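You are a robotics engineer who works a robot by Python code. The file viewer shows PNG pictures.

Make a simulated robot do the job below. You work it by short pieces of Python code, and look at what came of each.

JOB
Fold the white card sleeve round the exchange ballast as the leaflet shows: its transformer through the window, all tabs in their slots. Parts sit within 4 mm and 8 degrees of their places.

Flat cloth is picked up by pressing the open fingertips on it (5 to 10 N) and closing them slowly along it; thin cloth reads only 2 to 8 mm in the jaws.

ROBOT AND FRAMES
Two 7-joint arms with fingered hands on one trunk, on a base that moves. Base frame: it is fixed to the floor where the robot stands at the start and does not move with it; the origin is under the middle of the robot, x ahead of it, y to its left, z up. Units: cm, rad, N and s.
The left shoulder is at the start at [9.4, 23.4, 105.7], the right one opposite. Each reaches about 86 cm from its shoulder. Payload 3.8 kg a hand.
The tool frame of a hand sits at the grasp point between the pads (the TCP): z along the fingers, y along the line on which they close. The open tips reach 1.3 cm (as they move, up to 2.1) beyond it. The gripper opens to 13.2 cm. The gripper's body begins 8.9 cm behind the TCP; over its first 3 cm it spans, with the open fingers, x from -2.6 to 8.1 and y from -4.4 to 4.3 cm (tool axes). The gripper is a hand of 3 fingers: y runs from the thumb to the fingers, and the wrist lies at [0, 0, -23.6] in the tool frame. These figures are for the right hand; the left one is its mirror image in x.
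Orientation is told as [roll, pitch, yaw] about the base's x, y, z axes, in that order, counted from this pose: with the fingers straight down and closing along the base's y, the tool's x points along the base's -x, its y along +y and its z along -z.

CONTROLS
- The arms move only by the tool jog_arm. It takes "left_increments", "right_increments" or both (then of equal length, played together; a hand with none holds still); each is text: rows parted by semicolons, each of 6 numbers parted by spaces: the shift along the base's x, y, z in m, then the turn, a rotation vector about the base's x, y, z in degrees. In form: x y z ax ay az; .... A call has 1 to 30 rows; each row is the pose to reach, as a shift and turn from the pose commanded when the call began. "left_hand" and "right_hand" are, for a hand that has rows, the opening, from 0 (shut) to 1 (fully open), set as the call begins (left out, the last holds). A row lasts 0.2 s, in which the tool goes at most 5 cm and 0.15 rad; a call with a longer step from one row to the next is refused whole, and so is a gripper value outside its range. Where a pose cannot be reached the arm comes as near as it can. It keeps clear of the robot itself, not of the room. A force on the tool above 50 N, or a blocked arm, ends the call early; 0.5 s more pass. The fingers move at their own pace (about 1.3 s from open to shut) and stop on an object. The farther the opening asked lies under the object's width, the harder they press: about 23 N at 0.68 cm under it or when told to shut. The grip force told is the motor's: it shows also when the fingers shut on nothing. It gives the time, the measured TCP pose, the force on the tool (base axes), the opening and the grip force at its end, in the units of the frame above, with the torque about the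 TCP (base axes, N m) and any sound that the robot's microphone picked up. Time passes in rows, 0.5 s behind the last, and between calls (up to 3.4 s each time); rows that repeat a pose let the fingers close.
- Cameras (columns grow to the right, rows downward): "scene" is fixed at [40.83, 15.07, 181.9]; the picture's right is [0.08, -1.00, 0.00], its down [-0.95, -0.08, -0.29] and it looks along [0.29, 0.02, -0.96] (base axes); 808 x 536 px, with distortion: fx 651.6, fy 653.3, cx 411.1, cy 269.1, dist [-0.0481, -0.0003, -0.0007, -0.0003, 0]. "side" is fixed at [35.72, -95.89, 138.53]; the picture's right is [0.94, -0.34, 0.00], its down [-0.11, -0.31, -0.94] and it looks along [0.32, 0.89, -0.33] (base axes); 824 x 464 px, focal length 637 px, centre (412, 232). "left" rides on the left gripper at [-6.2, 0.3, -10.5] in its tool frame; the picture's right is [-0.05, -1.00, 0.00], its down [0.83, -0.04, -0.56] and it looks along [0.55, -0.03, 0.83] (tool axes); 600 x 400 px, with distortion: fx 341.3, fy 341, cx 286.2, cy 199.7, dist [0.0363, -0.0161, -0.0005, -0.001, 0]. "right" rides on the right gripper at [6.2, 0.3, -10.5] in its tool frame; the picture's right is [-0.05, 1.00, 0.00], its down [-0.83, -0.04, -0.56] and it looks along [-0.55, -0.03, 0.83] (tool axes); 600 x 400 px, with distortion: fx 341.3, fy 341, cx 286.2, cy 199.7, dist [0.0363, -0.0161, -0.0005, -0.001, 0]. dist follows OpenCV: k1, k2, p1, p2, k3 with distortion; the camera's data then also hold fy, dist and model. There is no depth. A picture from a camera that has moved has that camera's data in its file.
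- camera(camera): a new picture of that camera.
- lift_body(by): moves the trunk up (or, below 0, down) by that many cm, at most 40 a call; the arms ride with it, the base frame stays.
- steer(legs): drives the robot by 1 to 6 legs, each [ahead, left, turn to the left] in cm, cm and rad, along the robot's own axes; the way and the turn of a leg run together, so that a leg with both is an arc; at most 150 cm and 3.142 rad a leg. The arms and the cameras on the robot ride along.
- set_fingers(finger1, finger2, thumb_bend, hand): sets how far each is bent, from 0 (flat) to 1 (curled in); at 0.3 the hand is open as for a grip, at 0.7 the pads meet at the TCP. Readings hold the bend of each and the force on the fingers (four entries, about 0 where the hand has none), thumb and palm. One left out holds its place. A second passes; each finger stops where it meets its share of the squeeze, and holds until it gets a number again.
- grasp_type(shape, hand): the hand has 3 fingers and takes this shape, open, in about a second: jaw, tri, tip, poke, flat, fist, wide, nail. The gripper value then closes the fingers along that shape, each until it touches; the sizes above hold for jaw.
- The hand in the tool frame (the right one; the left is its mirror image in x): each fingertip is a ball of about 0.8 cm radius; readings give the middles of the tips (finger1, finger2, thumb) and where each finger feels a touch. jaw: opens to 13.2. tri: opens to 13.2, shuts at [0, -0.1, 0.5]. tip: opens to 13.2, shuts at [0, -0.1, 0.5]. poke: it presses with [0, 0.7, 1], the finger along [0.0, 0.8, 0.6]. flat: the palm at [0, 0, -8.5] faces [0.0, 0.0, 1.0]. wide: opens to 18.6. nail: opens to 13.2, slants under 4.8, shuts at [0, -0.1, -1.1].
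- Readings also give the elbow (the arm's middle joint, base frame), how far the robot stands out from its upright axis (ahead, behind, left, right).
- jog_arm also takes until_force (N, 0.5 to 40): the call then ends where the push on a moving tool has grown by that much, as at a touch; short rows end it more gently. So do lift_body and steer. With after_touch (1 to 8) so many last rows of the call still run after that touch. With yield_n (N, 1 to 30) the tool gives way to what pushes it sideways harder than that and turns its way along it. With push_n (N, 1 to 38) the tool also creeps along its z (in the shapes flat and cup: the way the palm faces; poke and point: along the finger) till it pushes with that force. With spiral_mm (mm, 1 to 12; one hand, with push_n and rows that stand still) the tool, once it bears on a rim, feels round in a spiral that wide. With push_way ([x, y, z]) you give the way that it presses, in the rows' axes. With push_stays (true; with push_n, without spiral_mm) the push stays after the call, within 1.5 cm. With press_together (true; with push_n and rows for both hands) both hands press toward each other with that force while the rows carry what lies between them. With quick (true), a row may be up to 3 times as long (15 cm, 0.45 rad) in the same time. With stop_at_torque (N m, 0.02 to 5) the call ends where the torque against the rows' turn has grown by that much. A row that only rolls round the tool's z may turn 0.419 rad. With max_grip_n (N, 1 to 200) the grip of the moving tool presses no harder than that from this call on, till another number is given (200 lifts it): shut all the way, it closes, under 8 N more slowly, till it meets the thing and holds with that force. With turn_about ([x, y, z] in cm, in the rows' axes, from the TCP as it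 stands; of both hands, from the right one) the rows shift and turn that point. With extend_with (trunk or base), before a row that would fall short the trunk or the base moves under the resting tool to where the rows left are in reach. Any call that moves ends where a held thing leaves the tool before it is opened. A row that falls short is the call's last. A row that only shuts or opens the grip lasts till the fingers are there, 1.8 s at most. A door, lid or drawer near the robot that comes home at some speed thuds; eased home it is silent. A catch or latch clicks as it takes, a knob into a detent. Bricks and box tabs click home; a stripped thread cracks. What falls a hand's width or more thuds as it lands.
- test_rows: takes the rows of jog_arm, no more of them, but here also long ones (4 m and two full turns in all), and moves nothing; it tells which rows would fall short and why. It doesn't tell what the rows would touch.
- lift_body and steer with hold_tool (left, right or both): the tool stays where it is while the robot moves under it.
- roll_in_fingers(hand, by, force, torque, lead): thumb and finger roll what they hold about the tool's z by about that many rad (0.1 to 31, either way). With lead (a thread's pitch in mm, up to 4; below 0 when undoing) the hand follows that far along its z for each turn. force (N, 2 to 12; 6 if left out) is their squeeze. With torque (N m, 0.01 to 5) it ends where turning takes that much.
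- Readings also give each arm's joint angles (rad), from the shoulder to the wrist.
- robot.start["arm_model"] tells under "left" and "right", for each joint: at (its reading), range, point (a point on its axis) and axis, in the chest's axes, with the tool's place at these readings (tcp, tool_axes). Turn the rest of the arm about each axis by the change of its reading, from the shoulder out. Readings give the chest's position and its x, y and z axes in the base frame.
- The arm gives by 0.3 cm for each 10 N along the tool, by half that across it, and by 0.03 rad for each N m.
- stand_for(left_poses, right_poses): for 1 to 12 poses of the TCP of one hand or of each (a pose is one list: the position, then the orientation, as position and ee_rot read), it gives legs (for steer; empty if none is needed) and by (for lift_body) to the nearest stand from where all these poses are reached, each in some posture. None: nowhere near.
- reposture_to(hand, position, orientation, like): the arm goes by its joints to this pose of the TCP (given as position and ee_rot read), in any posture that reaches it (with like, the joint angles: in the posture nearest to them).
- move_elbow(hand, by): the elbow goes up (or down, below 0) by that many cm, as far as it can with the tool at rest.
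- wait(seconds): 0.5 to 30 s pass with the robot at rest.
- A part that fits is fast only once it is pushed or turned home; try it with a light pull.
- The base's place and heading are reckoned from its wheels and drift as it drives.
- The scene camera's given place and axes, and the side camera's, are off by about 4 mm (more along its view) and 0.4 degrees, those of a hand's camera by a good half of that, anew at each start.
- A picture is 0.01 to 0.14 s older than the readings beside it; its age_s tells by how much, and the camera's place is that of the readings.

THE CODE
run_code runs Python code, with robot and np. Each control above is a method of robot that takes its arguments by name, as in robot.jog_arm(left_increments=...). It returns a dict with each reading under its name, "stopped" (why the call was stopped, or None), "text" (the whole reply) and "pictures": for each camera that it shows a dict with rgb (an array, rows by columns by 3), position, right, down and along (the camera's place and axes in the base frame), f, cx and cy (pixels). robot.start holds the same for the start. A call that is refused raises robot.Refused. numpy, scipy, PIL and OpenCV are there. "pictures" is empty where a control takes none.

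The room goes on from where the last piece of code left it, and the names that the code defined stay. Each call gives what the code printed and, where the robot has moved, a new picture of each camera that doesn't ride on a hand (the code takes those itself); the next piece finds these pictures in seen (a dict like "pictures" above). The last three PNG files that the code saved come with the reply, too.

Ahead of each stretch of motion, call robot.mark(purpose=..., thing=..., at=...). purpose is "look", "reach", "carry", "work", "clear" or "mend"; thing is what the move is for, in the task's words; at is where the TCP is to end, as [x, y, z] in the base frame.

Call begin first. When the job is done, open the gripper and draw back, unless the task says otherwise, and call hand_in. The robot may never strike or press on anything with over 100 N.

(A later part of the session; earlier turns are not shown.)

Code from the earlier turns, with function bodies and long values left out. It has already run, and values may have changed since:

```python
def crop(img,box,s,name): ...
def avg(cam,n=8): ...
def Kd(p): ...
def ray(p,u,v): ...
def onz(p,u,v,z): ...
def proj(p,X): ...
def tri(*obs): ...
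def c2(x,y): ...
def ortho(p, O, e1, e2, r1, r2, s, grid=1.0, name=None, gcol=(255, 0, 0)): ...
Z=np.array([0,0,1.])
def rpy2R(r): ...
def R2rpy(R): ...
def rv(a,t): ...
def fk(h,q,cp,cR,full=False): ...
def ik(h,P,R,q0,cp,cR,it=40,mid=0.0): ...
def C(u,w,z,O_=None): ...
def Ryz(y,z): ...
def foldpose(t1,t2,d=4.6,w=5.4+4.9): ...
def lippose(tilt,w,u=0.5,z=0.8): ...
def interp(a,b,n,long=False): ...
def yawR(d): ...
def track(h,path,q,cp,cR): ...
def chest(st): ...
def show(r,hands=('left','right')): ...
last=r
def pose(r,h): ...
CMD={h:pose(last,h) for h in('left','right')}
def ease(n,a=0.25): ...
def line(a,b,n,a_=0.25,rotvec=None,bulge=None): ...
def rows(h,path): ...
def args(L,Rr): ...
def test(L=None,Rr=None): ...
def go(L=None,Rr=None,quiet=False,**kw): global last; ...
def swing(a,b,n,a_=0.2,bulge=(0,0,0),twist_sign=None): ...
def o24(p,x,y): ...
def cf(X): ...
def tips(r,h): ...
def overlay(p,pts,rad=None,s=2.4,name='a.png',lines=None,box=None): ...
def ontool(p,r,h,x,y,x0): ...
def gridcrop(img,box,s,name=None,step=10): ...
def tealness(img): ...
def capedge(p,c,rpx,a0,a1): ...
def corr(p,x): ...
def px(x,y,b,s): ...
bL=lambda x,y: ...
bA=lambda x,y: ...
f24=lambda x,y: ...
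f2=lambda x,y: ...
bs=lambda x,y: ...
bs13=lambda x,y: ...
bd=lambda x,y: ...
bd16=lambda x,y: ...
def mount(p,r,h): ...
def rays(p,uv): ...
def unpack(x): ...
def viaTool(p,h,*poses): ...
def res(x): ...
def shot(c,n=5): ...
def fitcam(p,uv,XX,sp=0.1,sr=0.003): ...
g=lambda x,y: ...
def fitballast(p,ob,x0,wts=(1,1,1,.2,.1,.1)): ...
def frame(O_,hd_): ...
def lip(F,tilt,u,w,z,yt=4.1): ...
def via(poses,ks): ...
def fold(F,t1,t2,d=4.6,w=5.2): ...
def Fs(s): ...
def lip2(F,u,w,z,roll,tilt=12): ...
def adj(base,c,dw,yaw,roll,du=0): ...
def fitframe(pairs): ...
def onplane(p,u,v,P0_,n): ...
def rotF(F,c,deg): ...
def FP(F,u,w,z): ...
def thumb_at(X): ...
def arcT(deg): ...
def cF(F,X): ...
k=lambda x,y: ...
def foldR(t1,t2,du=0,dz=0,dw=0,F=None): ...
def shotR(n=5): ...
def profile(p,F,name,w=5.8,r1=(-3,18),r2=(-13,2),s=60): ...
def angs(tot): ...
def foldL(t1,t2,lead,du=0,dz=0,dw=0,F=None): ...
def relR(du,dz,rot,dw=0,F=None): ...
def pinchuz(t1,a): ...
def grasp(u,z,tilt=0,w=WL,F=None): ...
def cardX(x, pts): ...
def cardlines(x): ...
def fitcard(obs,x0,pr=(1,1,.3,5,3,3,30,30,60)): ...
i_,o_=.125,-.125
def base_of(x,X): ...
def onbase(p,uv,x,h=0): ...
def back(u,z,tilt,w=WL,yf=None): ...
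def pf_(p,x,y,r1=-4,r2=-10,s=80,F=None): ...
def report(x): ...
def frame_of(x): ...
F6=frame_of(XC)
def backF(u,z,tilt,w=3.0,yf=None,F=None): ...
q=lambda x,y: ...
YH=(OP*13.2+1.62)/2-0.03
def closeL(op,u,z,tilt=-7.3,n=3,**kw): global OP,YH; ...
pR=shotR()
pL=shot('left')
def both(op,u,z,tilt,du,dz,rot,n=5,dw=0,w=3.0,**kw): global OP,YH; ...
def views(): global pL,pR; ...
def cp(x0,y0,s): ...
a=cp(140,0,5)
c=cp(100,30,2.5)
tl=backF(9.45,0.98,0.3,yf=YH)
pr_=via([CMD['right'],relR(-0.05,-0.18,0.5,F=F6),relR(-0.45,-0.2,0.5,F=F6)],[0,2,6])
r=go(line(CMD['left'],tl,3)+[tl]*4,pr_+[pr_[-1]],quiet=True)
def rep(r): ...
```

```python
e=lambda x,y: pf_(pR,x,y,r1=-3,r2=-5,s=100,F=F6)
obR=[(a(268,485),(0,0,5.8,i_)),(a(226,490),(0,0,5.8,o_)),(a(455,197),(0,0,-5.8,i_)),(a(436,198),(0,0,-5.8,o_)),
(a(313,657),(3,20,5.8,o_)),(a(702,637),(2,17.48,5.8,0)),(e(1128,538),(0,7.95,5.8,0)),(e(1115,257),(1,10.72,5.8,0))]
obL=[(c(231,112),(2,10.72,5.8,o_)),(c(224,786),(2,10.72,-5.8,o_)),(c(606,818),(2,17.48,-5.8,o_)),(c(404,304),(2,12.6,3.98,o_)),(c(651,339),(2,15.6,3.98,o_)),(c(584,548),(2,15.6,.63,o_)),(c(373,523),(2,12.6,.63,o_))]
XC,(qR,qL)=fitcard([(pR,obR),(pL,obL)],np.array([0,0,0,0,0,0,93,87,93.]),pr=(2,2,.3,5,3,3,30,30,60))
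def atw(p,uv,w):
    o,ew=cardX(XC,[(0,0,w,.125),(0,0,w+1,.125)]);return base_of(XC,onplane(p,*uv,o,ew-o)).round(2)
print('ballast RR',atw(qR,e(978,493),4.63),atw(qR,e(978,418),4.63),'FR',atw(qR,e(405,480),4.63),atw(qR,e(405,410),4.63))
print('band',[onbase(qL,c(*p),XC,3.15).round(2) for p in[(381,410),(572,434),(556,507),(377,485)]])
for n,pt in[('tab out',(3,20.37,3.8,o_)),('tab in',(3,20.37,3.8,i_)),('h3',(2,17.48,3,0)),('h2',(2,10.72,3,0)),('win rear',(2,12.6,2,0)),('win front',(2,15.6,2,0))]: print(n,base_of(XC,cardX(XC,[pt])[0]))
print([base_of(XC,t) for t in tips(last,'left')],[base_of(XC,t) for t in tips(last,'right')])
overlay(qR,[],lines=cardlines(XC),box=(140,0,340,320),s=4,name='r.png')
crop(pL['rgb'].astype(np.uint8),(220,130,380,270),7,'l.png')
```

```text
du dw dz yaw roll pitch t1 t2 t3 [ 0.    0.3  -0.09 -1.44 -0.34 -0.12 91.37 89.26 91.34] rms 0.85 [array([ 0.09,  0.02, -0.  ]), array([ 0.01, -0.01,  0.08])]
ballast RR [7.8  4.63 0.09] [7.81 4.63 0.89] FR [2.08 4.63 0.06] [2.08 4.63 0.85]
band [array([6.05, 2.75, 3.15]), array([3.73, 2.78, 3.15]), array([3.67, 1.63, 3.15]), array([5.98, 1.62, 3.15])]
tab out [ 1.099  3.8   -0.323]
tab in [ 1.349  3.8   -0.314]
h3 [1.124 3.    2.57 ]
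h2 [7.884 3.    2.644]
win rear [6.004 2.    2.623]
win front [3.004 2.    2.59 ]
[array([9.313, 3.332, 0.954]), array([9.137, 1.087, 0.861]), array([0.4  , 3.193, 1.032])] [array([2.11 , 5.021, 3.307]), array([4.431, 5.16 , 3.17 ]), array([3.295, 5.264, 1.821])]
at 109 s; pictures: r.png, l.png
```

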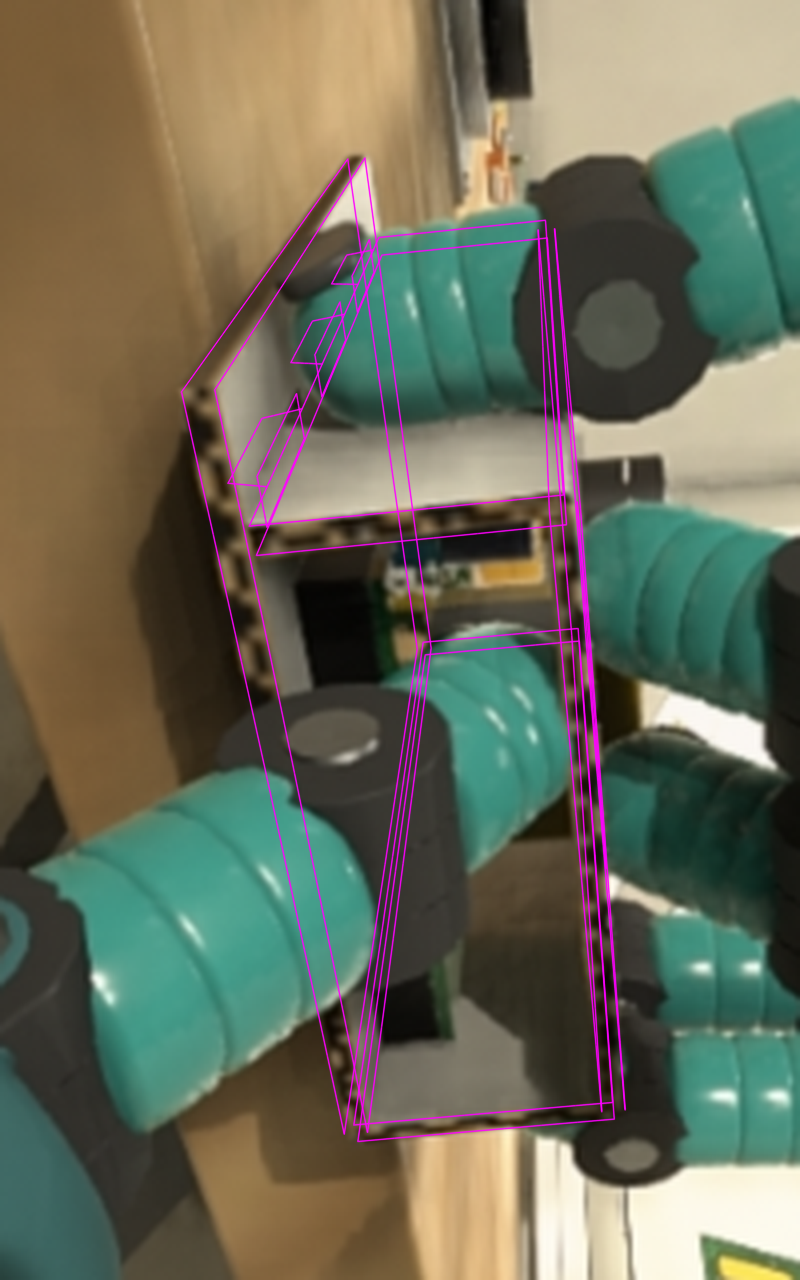

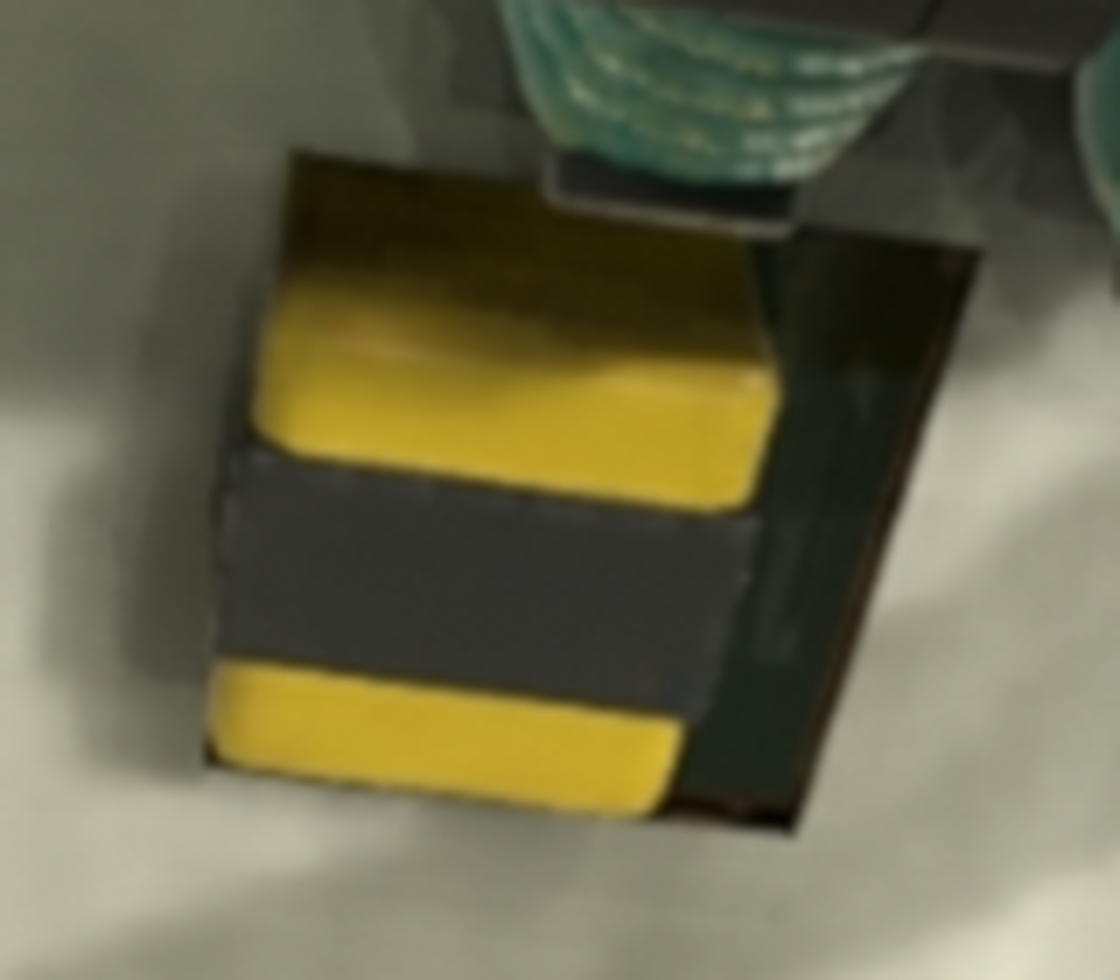

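```python
zt=cardX(XC,[(0,4,0,o_)])[0][2];print('table z',zt)
full=crop(pL['rgb'].astype(np.uint8),(0,0,600,400),2,'l.png')
print('edge',[cF(F6,onplane(qL,*c(*p),np.array([0,0,zt]),Z)).round(2) for p in[(0,187),(100,195),(200,205)]])
print('card corners',[cF(F6,x).round(2) for x in cardX(XC,[(0,0,5.8,0),(0,7.95,5.8,0),(0,0,-5.8,0),(0,7.95,-5.8,0)])])
P_,R_=pose(last,'right')
crop(pR['rgb'].astype(np.uint8),(0,100,300,400),3,'r.png')
print('joint face',cF(F6,onplane(qR,223,184,P_+0.85*R_[:,0],R_[:,0])))
print('tips',[cF(F6,t).round(2) for t in tips(last,'right')])
```

```text
table z 84.98591694427951
edge [array([11.52,  4.43, -0.34]), array([10.16,  4.39, -0.34]), array([ 8.78,  4.31, -0.34])]
card corners [array([-0.43,  5.5 , -0.17]), array([ 7.47,  6.42, -0.18]), array([ 0.92, -6.02, -0.24]), array([ 8.82, -5.1 , -0.25])]
joint face [1.876 6.878 0.594]
tips [array([1.77, 4.95, 3.26]), array([4.06, 5.36, 3.11]), array([2.91, 5.34, 1.77])]
at 109 s; pictures: l.png, r.png
```

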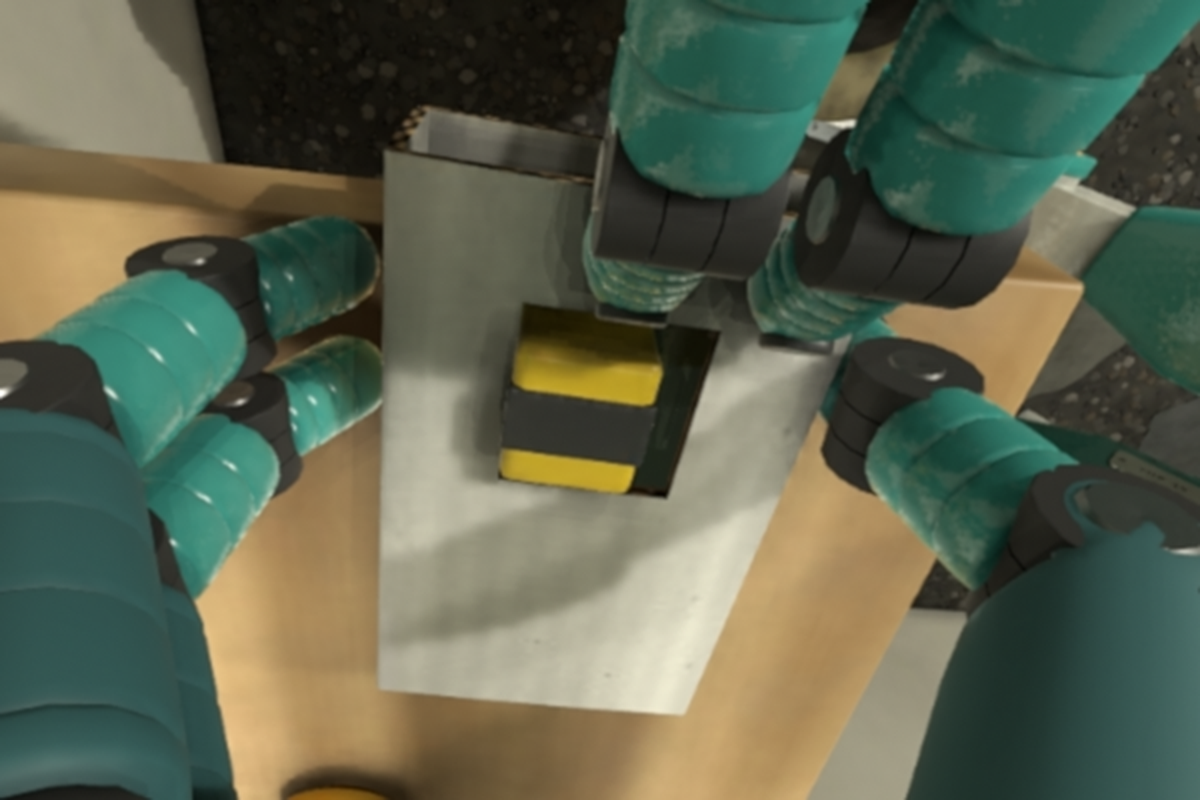

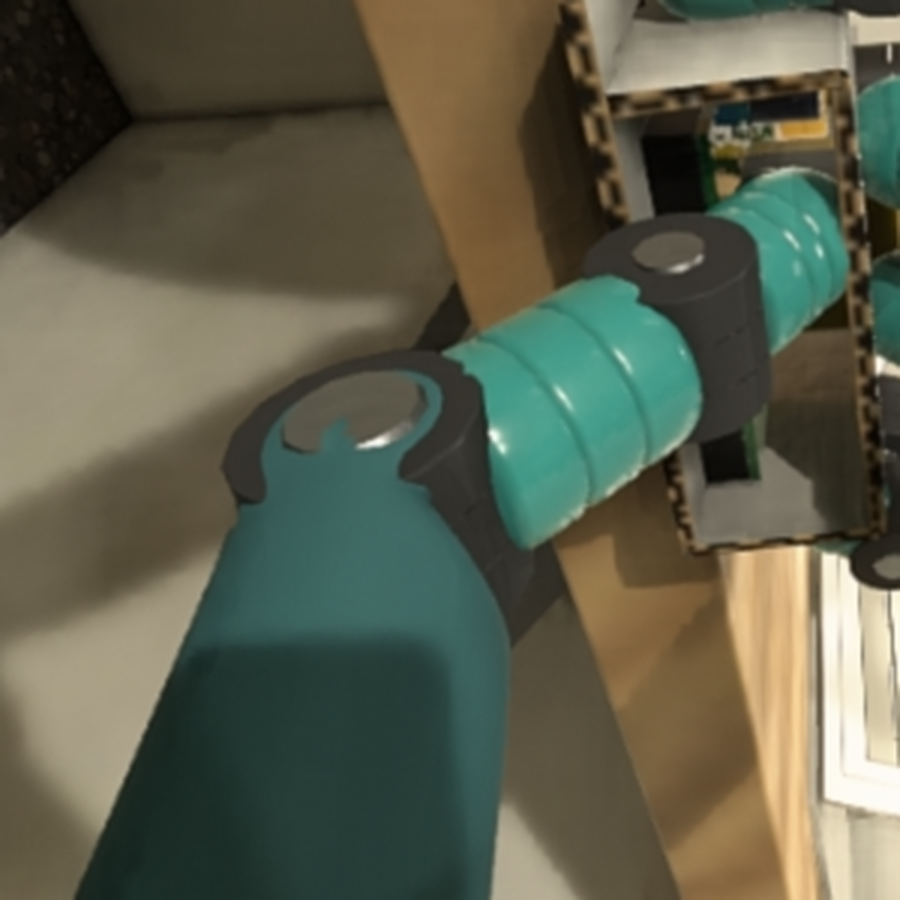

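```python
OP=0.60;YH=(OP*13.2+1.62)/2-0.03
A0=CMD['left']
B1=backF(9.85,1.7,1.0,w=2.9,yf=YH);B2=backF(9.3,4.1,6,w=0.7,yf=YH);B3=backF(7.15,4.25,8,w=-0.9,yf=YH)
pl=via([A0,B1,B2,B3],[0,2,6,10])
pr_=via([CMD['right'],relR(0.08,0.06,0,0,F=F6),relR(0.2,0.1,-0.3,-1.8,F=F6)],[0,3,10])
for P,R in pl: print(cF(F6,P+R@np.array([0,YH,.5])).round(2),cF(F6,P+R@np.array([0,-YH,.4])).round(2))
robot.mark(purpose="mend",thing="exchange ballast (centre it in the sleeve); sleeve back onto the bench",at=[float(x) for x in B3[0]])
r=go(pl,pr_,quiet=True,left_hand=OP)
rep(r);views()
crop(pL['rgb'].astype(np.uint8),(0,0,600,400),2,'l.png')
crop(pR['rgb'].astype(np.uint8),(140,0,400,320),3.5,'r.png')
```

```text
[9.87 2.97 1.23] [0.39 2.97 1.25]
[9.85 2.9  1.7 ] [0.37 2.9  1.63]
[9.81 2.59 2.31] [0.33 2.59 2.09]
[9.71 1.97 3.09] [0.24 1.97 2.62]
[9.54 1.26 3.77] [0.09 1.26 3.06]
[9.3 0.7 4.1] [-0.14  0.7   3.21]
[8.8  0.21 4.16] [-0.62  0.21  3.15]
[ 8.08 -0.31  4.2 ] [-1.33 -0.31  3.09]
[ 7.43 -0.73  4.24] [-1.97 -0.73  3.05]
[ 7.15 -0.9   4.25] [-2.25 -0.9   3.03]
t 111.7 None [array([7.11, 0.19, 4.26]), array([ 7.19, -2.21,  4.24]), array([-2.4 , -1.  ,  3.14])] L [-0.4, -0.7, -0.8] [0.0, 0.0, 0.0, 0.1, 0.0, 0.1] R [3.11 3.63 2.37] [0.8, -1.4, 1.8] [0.04, -0.01, -0.04] [7.5, 7.6, 0.1, 0.1, 12.6, 0.0] []
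at 112 s; pictures: scene, side, a.png, l.png, r.png
```

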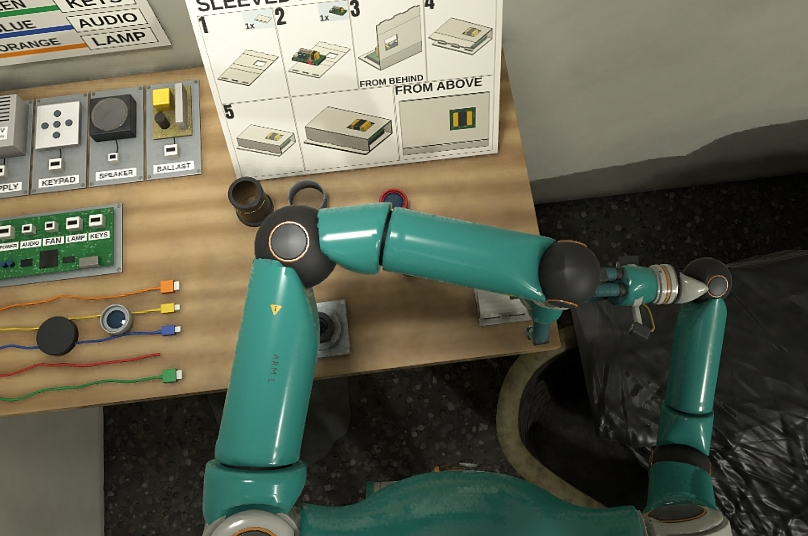

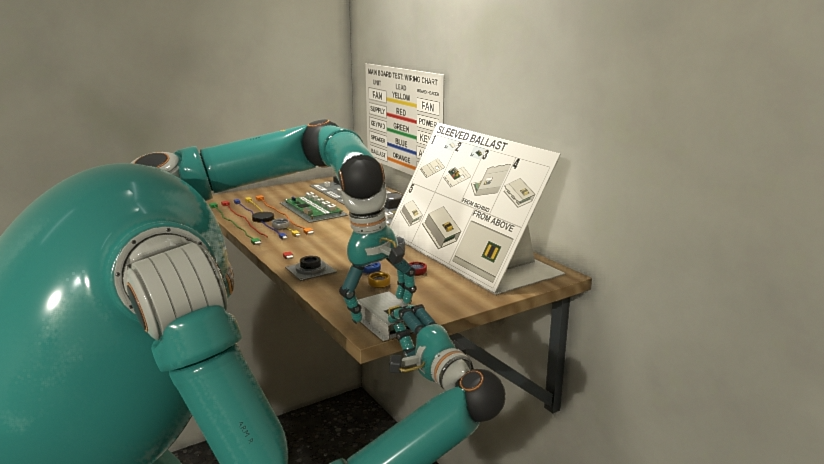

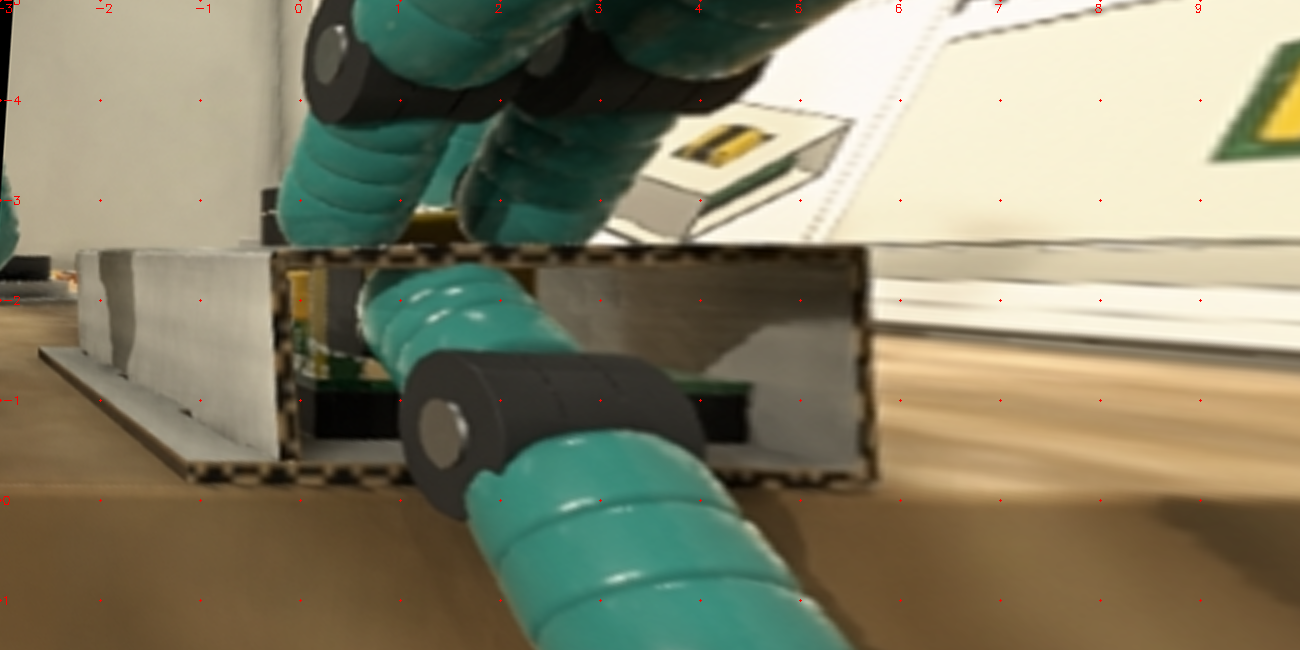

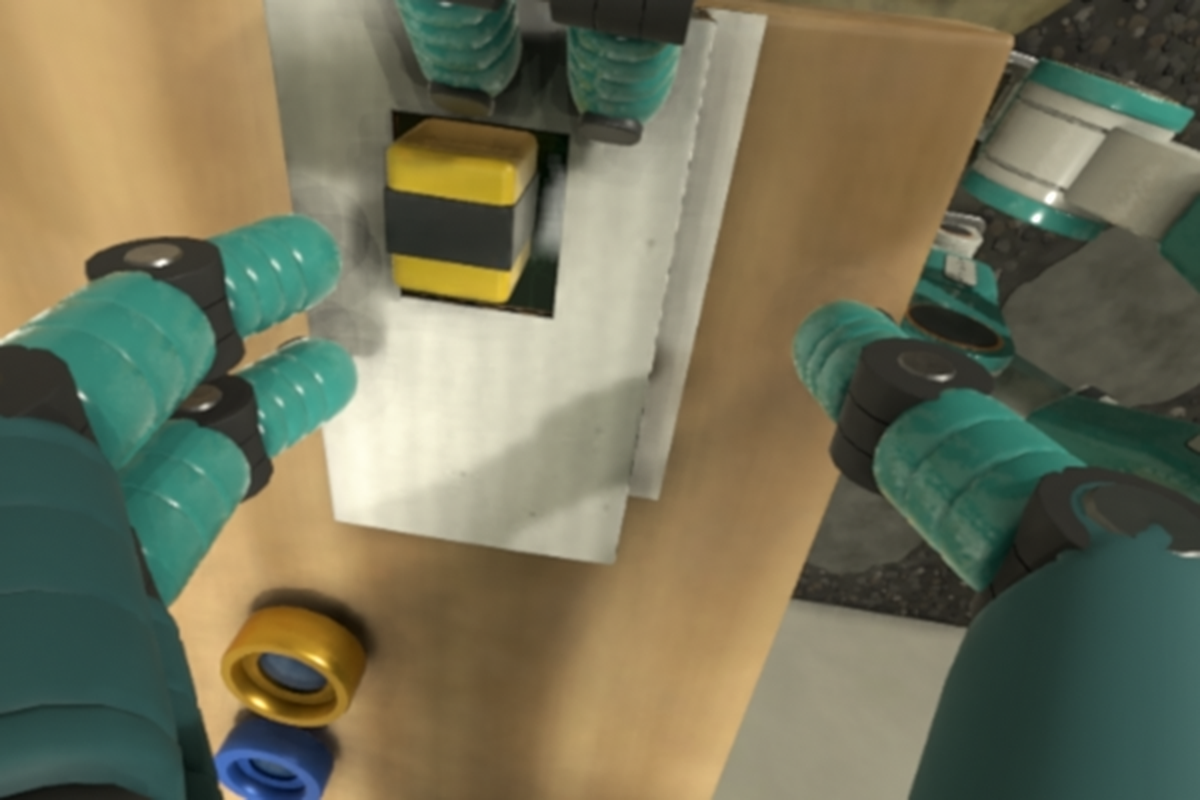

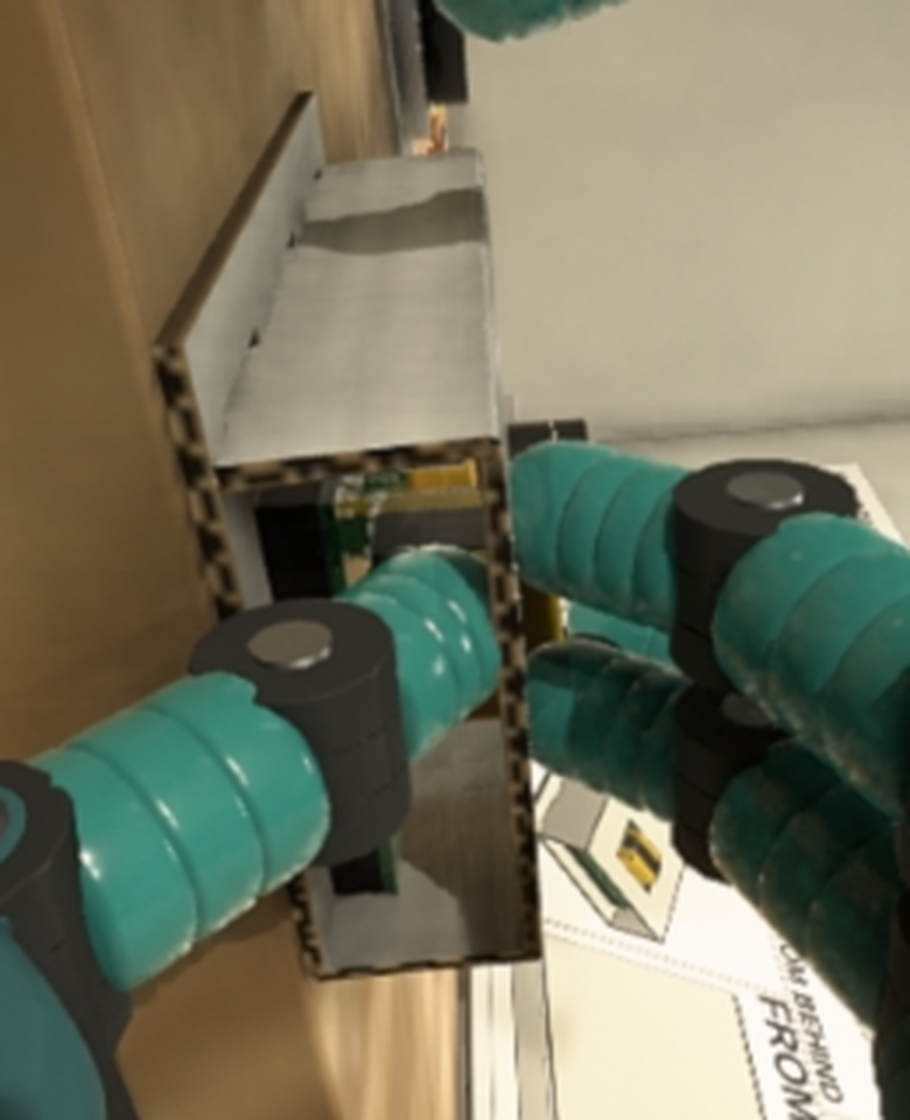

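```python
crop(pL['rgb'].astype(np.uint8),(180,40,300,170),8,'l.png')
crop(pR['rgb'].astype(np.uint8),(170,15,310,185),6,'r.png')
crop(pR['rgb'].astype(np.uint8),(205,225,310,295),10,'a.png')
```

```text
at 112 s; pictures: l.png, r.png, a.png
```

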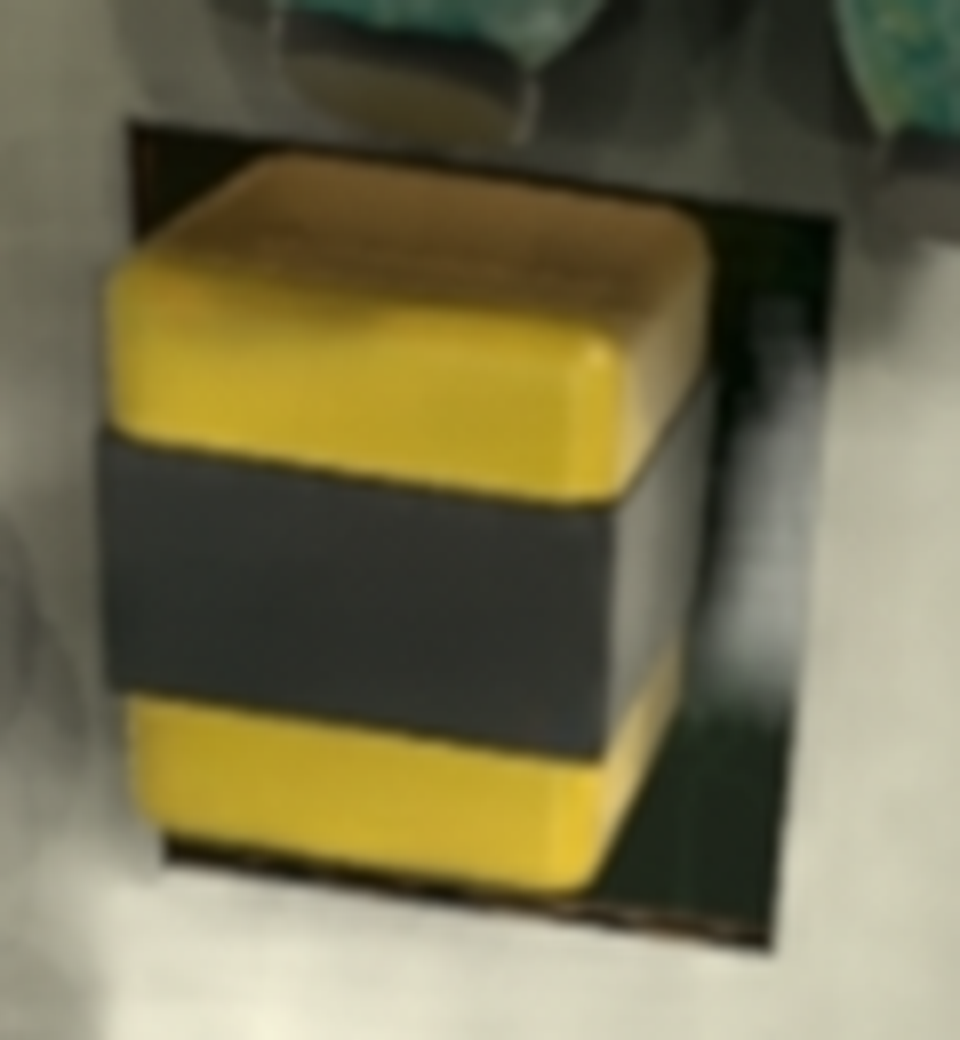

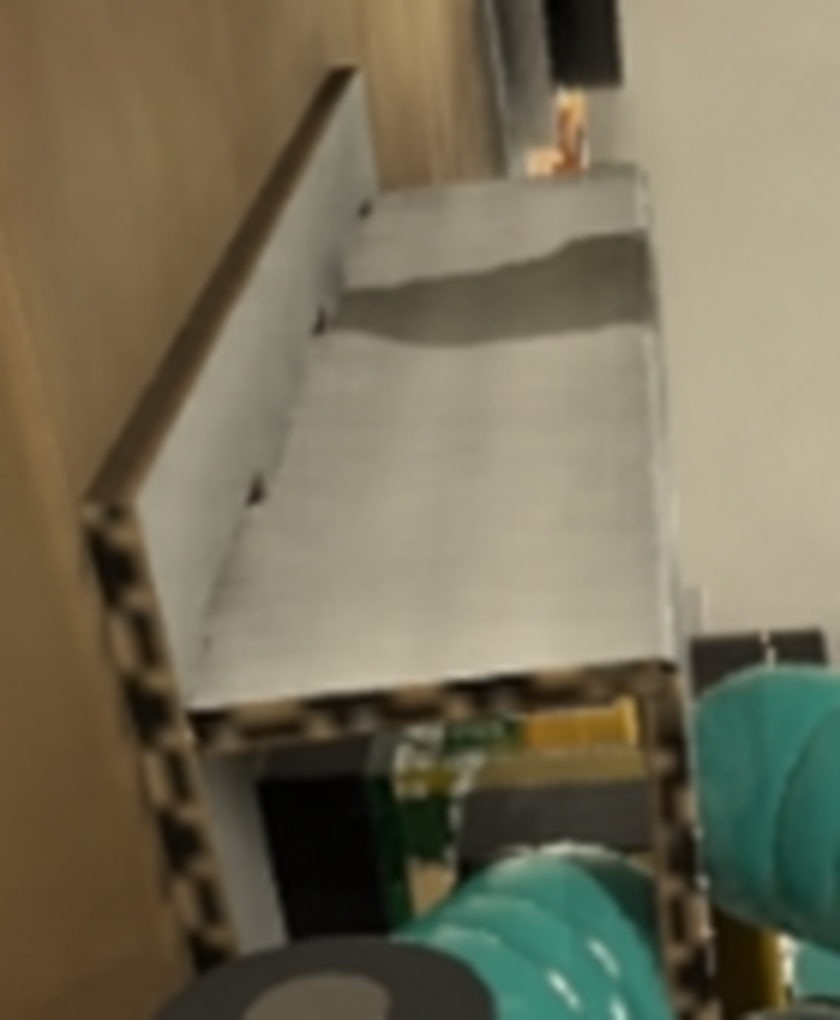

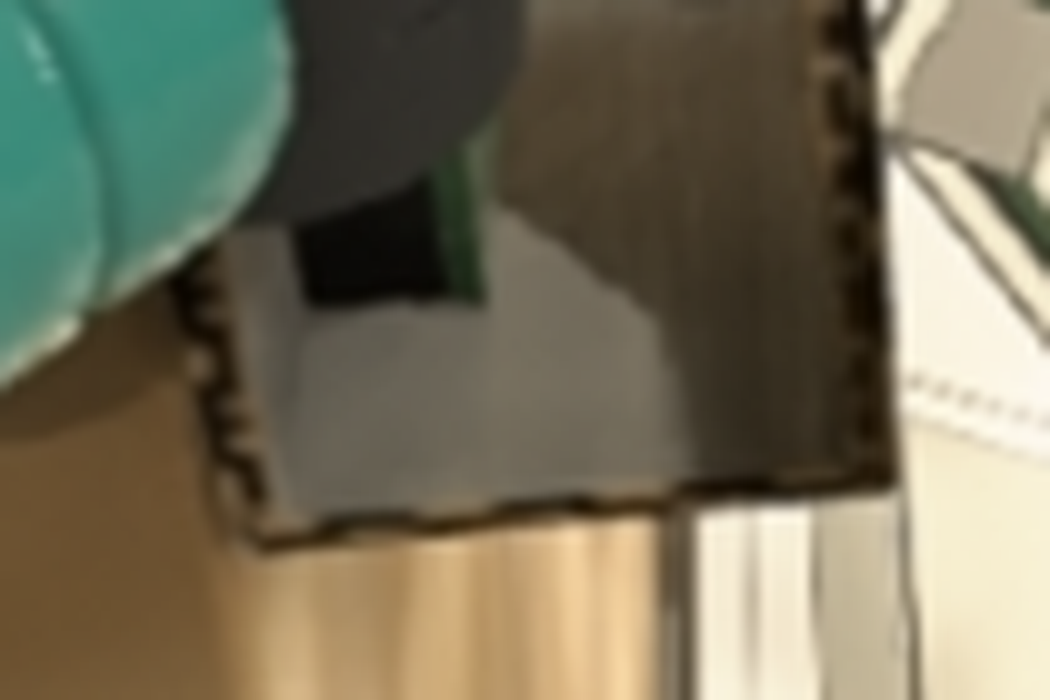

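```python
a2=cp(170,15,6);b2=cp(205,225,10);c2=cp(0,0,2);d2=cp(180,40,8)
obR=[(a2(134,497),(0,0,5.8,i_)),(a2(83,503),(0,0,5.8,o_)),(a2(358,68),(0,0,-5.8,i_)),(a2(335,69),(0,0,-5.8,o_)),
(a2(188,711),(3,20,5.8,o_)),(a2(378,192),(3,20,-5.8,o_)),(a2(660,688),(2,17.48,5.8,0)),(b2(262,530),(0,7.95,5.8,0)),(b2(873,475),(1,10.72,5.8,0))]
obL=[(c2(335,519),(2,10.72,-5.8,o_)),(c2(614,564),(2,17.48,-5.8,o_)),(c2(768,16),(0,0,5.8,i_)),(c2(659,500),(0,0,-5.8,i_)),(d2(125,118),(2,12.6,3.98,o_)),(d2(839,217),(2,15.6,3.98,o_)),(d2(773,956),(2,15.6,.63,o_)),(d2(162,868),(2,12.6,.63,o_))]
XC,(qR,qL)=fitcard([(pR,obR),(pL,obL)],np.array([0,-1.5,0,1,0,0,92,88,92.]),pr=(2,2,.3,5,3,3,30,30,60))
print('ballast RR',atw(qR,b2(307,305),4.7),atw(qR,b2(485,303),4.7),'FR',atw(qR,a2(260,782),4.7),atw(qR,a2(390,775),4.7))
for h in(3.05,3.15,3.25): print('band',h,[onbase(qL,d2(*p),XC,h).round(2) for p in[(98,428),(615,507),(604,765),(108,688)]])
for n,pt in[('tab out',(3,20.37,3.8,o_)),('h3',(2,17.48,3,0)),('h2',(2,10.72,3,0)),('win rear',(2,12.6,2,0)),('win front',(2,15.6,2,0))]: print(n,base_of(XC,cardX(XC,[pt])[0]))
print([base_of(XC,t) for t in tips(last,'left')],[base_of(XC,t) for t in tips(last,'right')])
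overlay(qR,[],lines=cardlines(XC),box=(140,0,340,320),s=4,name='r.png')
overlay(qL,[],lines=cardlines(XC),box=(100,0,420,300),s=3.5,name='l.png')
```

```text
du dw dz yaw roll pitch t1 t2 t3 [-0.49 -1.62 -0.07  2.28  0.15 -0.19 90.62 90.29 91.14] rms 0.84 [array([ 0.04, -0.02, -0.05]), array([-0.05, -0.  ,  0.05])]
ballast RR [7.73 4.7  0.07] [7.79 4.7  0.88] FR [2.12 4.7  0.08] [2.13 4.7  0.86]
band 3.05 [array([6.1 , 2.8 , 3.05]), array([3.84, 2.79, 3.05]), array([3.84, 1.61, 3.05]), array([6.13, 1.62, 3.05])]
band 3.15 [array([6.06, 2.84, 3.15]), array([3.83, 2.82, 3.15]), array([3.82, 1.65, 3.15]), array([6.09, 1.67, 3.15])]
band 3.25 [array([6.03, 2.87, 3.25]), array([3.81, 2.85, 3.25]), array([3.8 , 1.7 , 3.25]), array([6.05, 1.71, 3.25])]
tab out [ 1.139  3.8   -0.355]
h3 [1.161 3.    2.538]
h2 [7.92  3.    2.645]
win rear [6.04  2.    2.615]
win front [3.041 2.    2.568]
[array([7.286, 1.766, 4.348]), array([ 7.233, -0.634,  4.32 ]), array([-2.27 ,  1.071,  3.187])] [array([2.206, 4.88 , 3.18 ]), array([4.709, 4.912, 3.301]), array([3.49 , 5.122, 1.787])]
at 112 s; pictures: r.png, l.png
```

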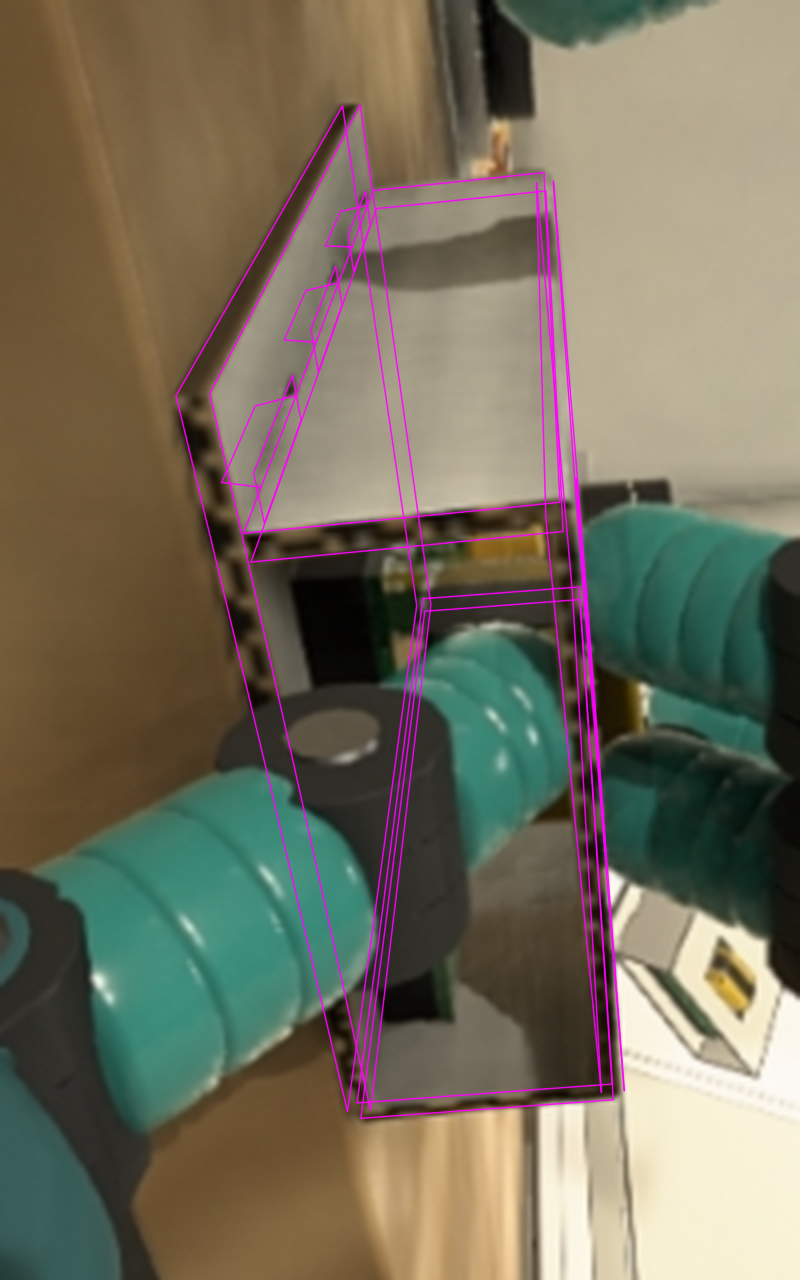

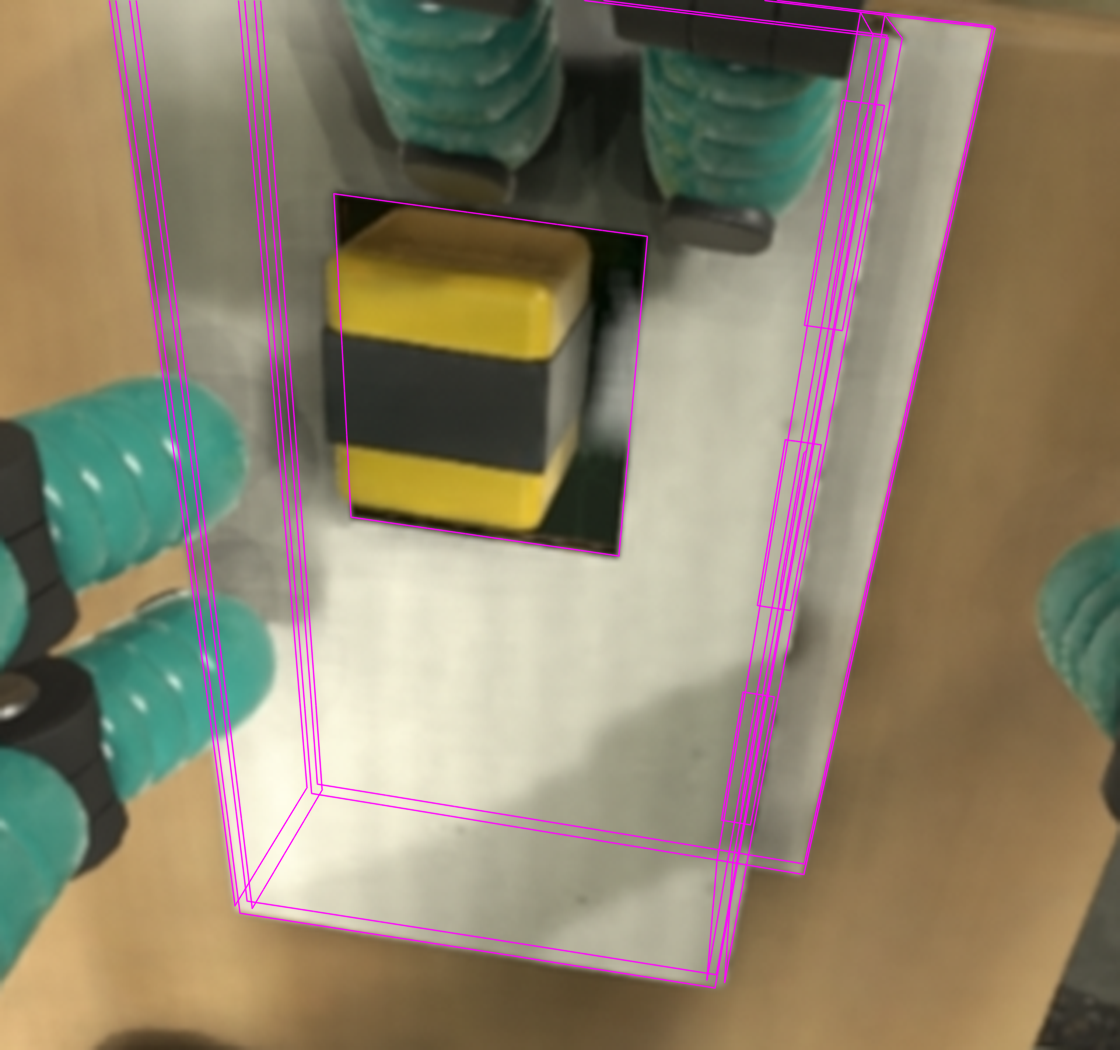

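```python
F7=frame_of(XC)
def relL(du,dw,dz):
    a_=CMD['left'];return a_[0]+du*F7[1]+dw*F7[2]+dz*Z,a_[1]
pl=via([CMD['left'],relL(-0.5,0.13,-0.66),relL(-1.1,0.2,-0.68)],[0,3,7])
robot.mark(purpose="mend",thing="exchange ballast (nudge transformer to the middle of the window)",at=[float(x) for x in pl[-1][0]])
r=go(pl+[pl[-1]],None,quiet=True);rep(r)
print([base_of(XC,t) for t in tips(last,'left')],r['left_touch'])
pR=shotR();pL=shot('left')
crop(pL['rgb'].astype(np.uint8),(130,40,330,200),5,'l.png')
crop(pR['rgb'].astype(np.uint8),(170,15,310,185),6,'r.png')
crop(pR['rgb'].astype(np.uint8),(205,225,310,295),10,'a.png')
```

```text
t 113.8 None [array([6.15, 0.52, 3.54]), array([ 6.18, -1.92,  3.54]), array([-3.48, -0.7 ,  2.44])] L [1.2, 0.0, 3.3] [1.2, 1.6, 0.1, 0.0, 0.1, 0.0] R [3.1  3.63 2.37] [0.3, 0.7, 2.1] [0.0, 0.01, 0.0] [7.4, 7.7, 0.0, 0.1, 12.0, 0.1] []
[array([6.338, 2.141, 3.625]), array([ 6.241, -0.297,  3.611]), array([-3.333,  1.432,  2.49 ])] [[-0.97, 4.75, 1.14], [1.2, 5.06, 1.45], None]
at 114 s; pictures: scene, side, l.png, r.png, a.png
```

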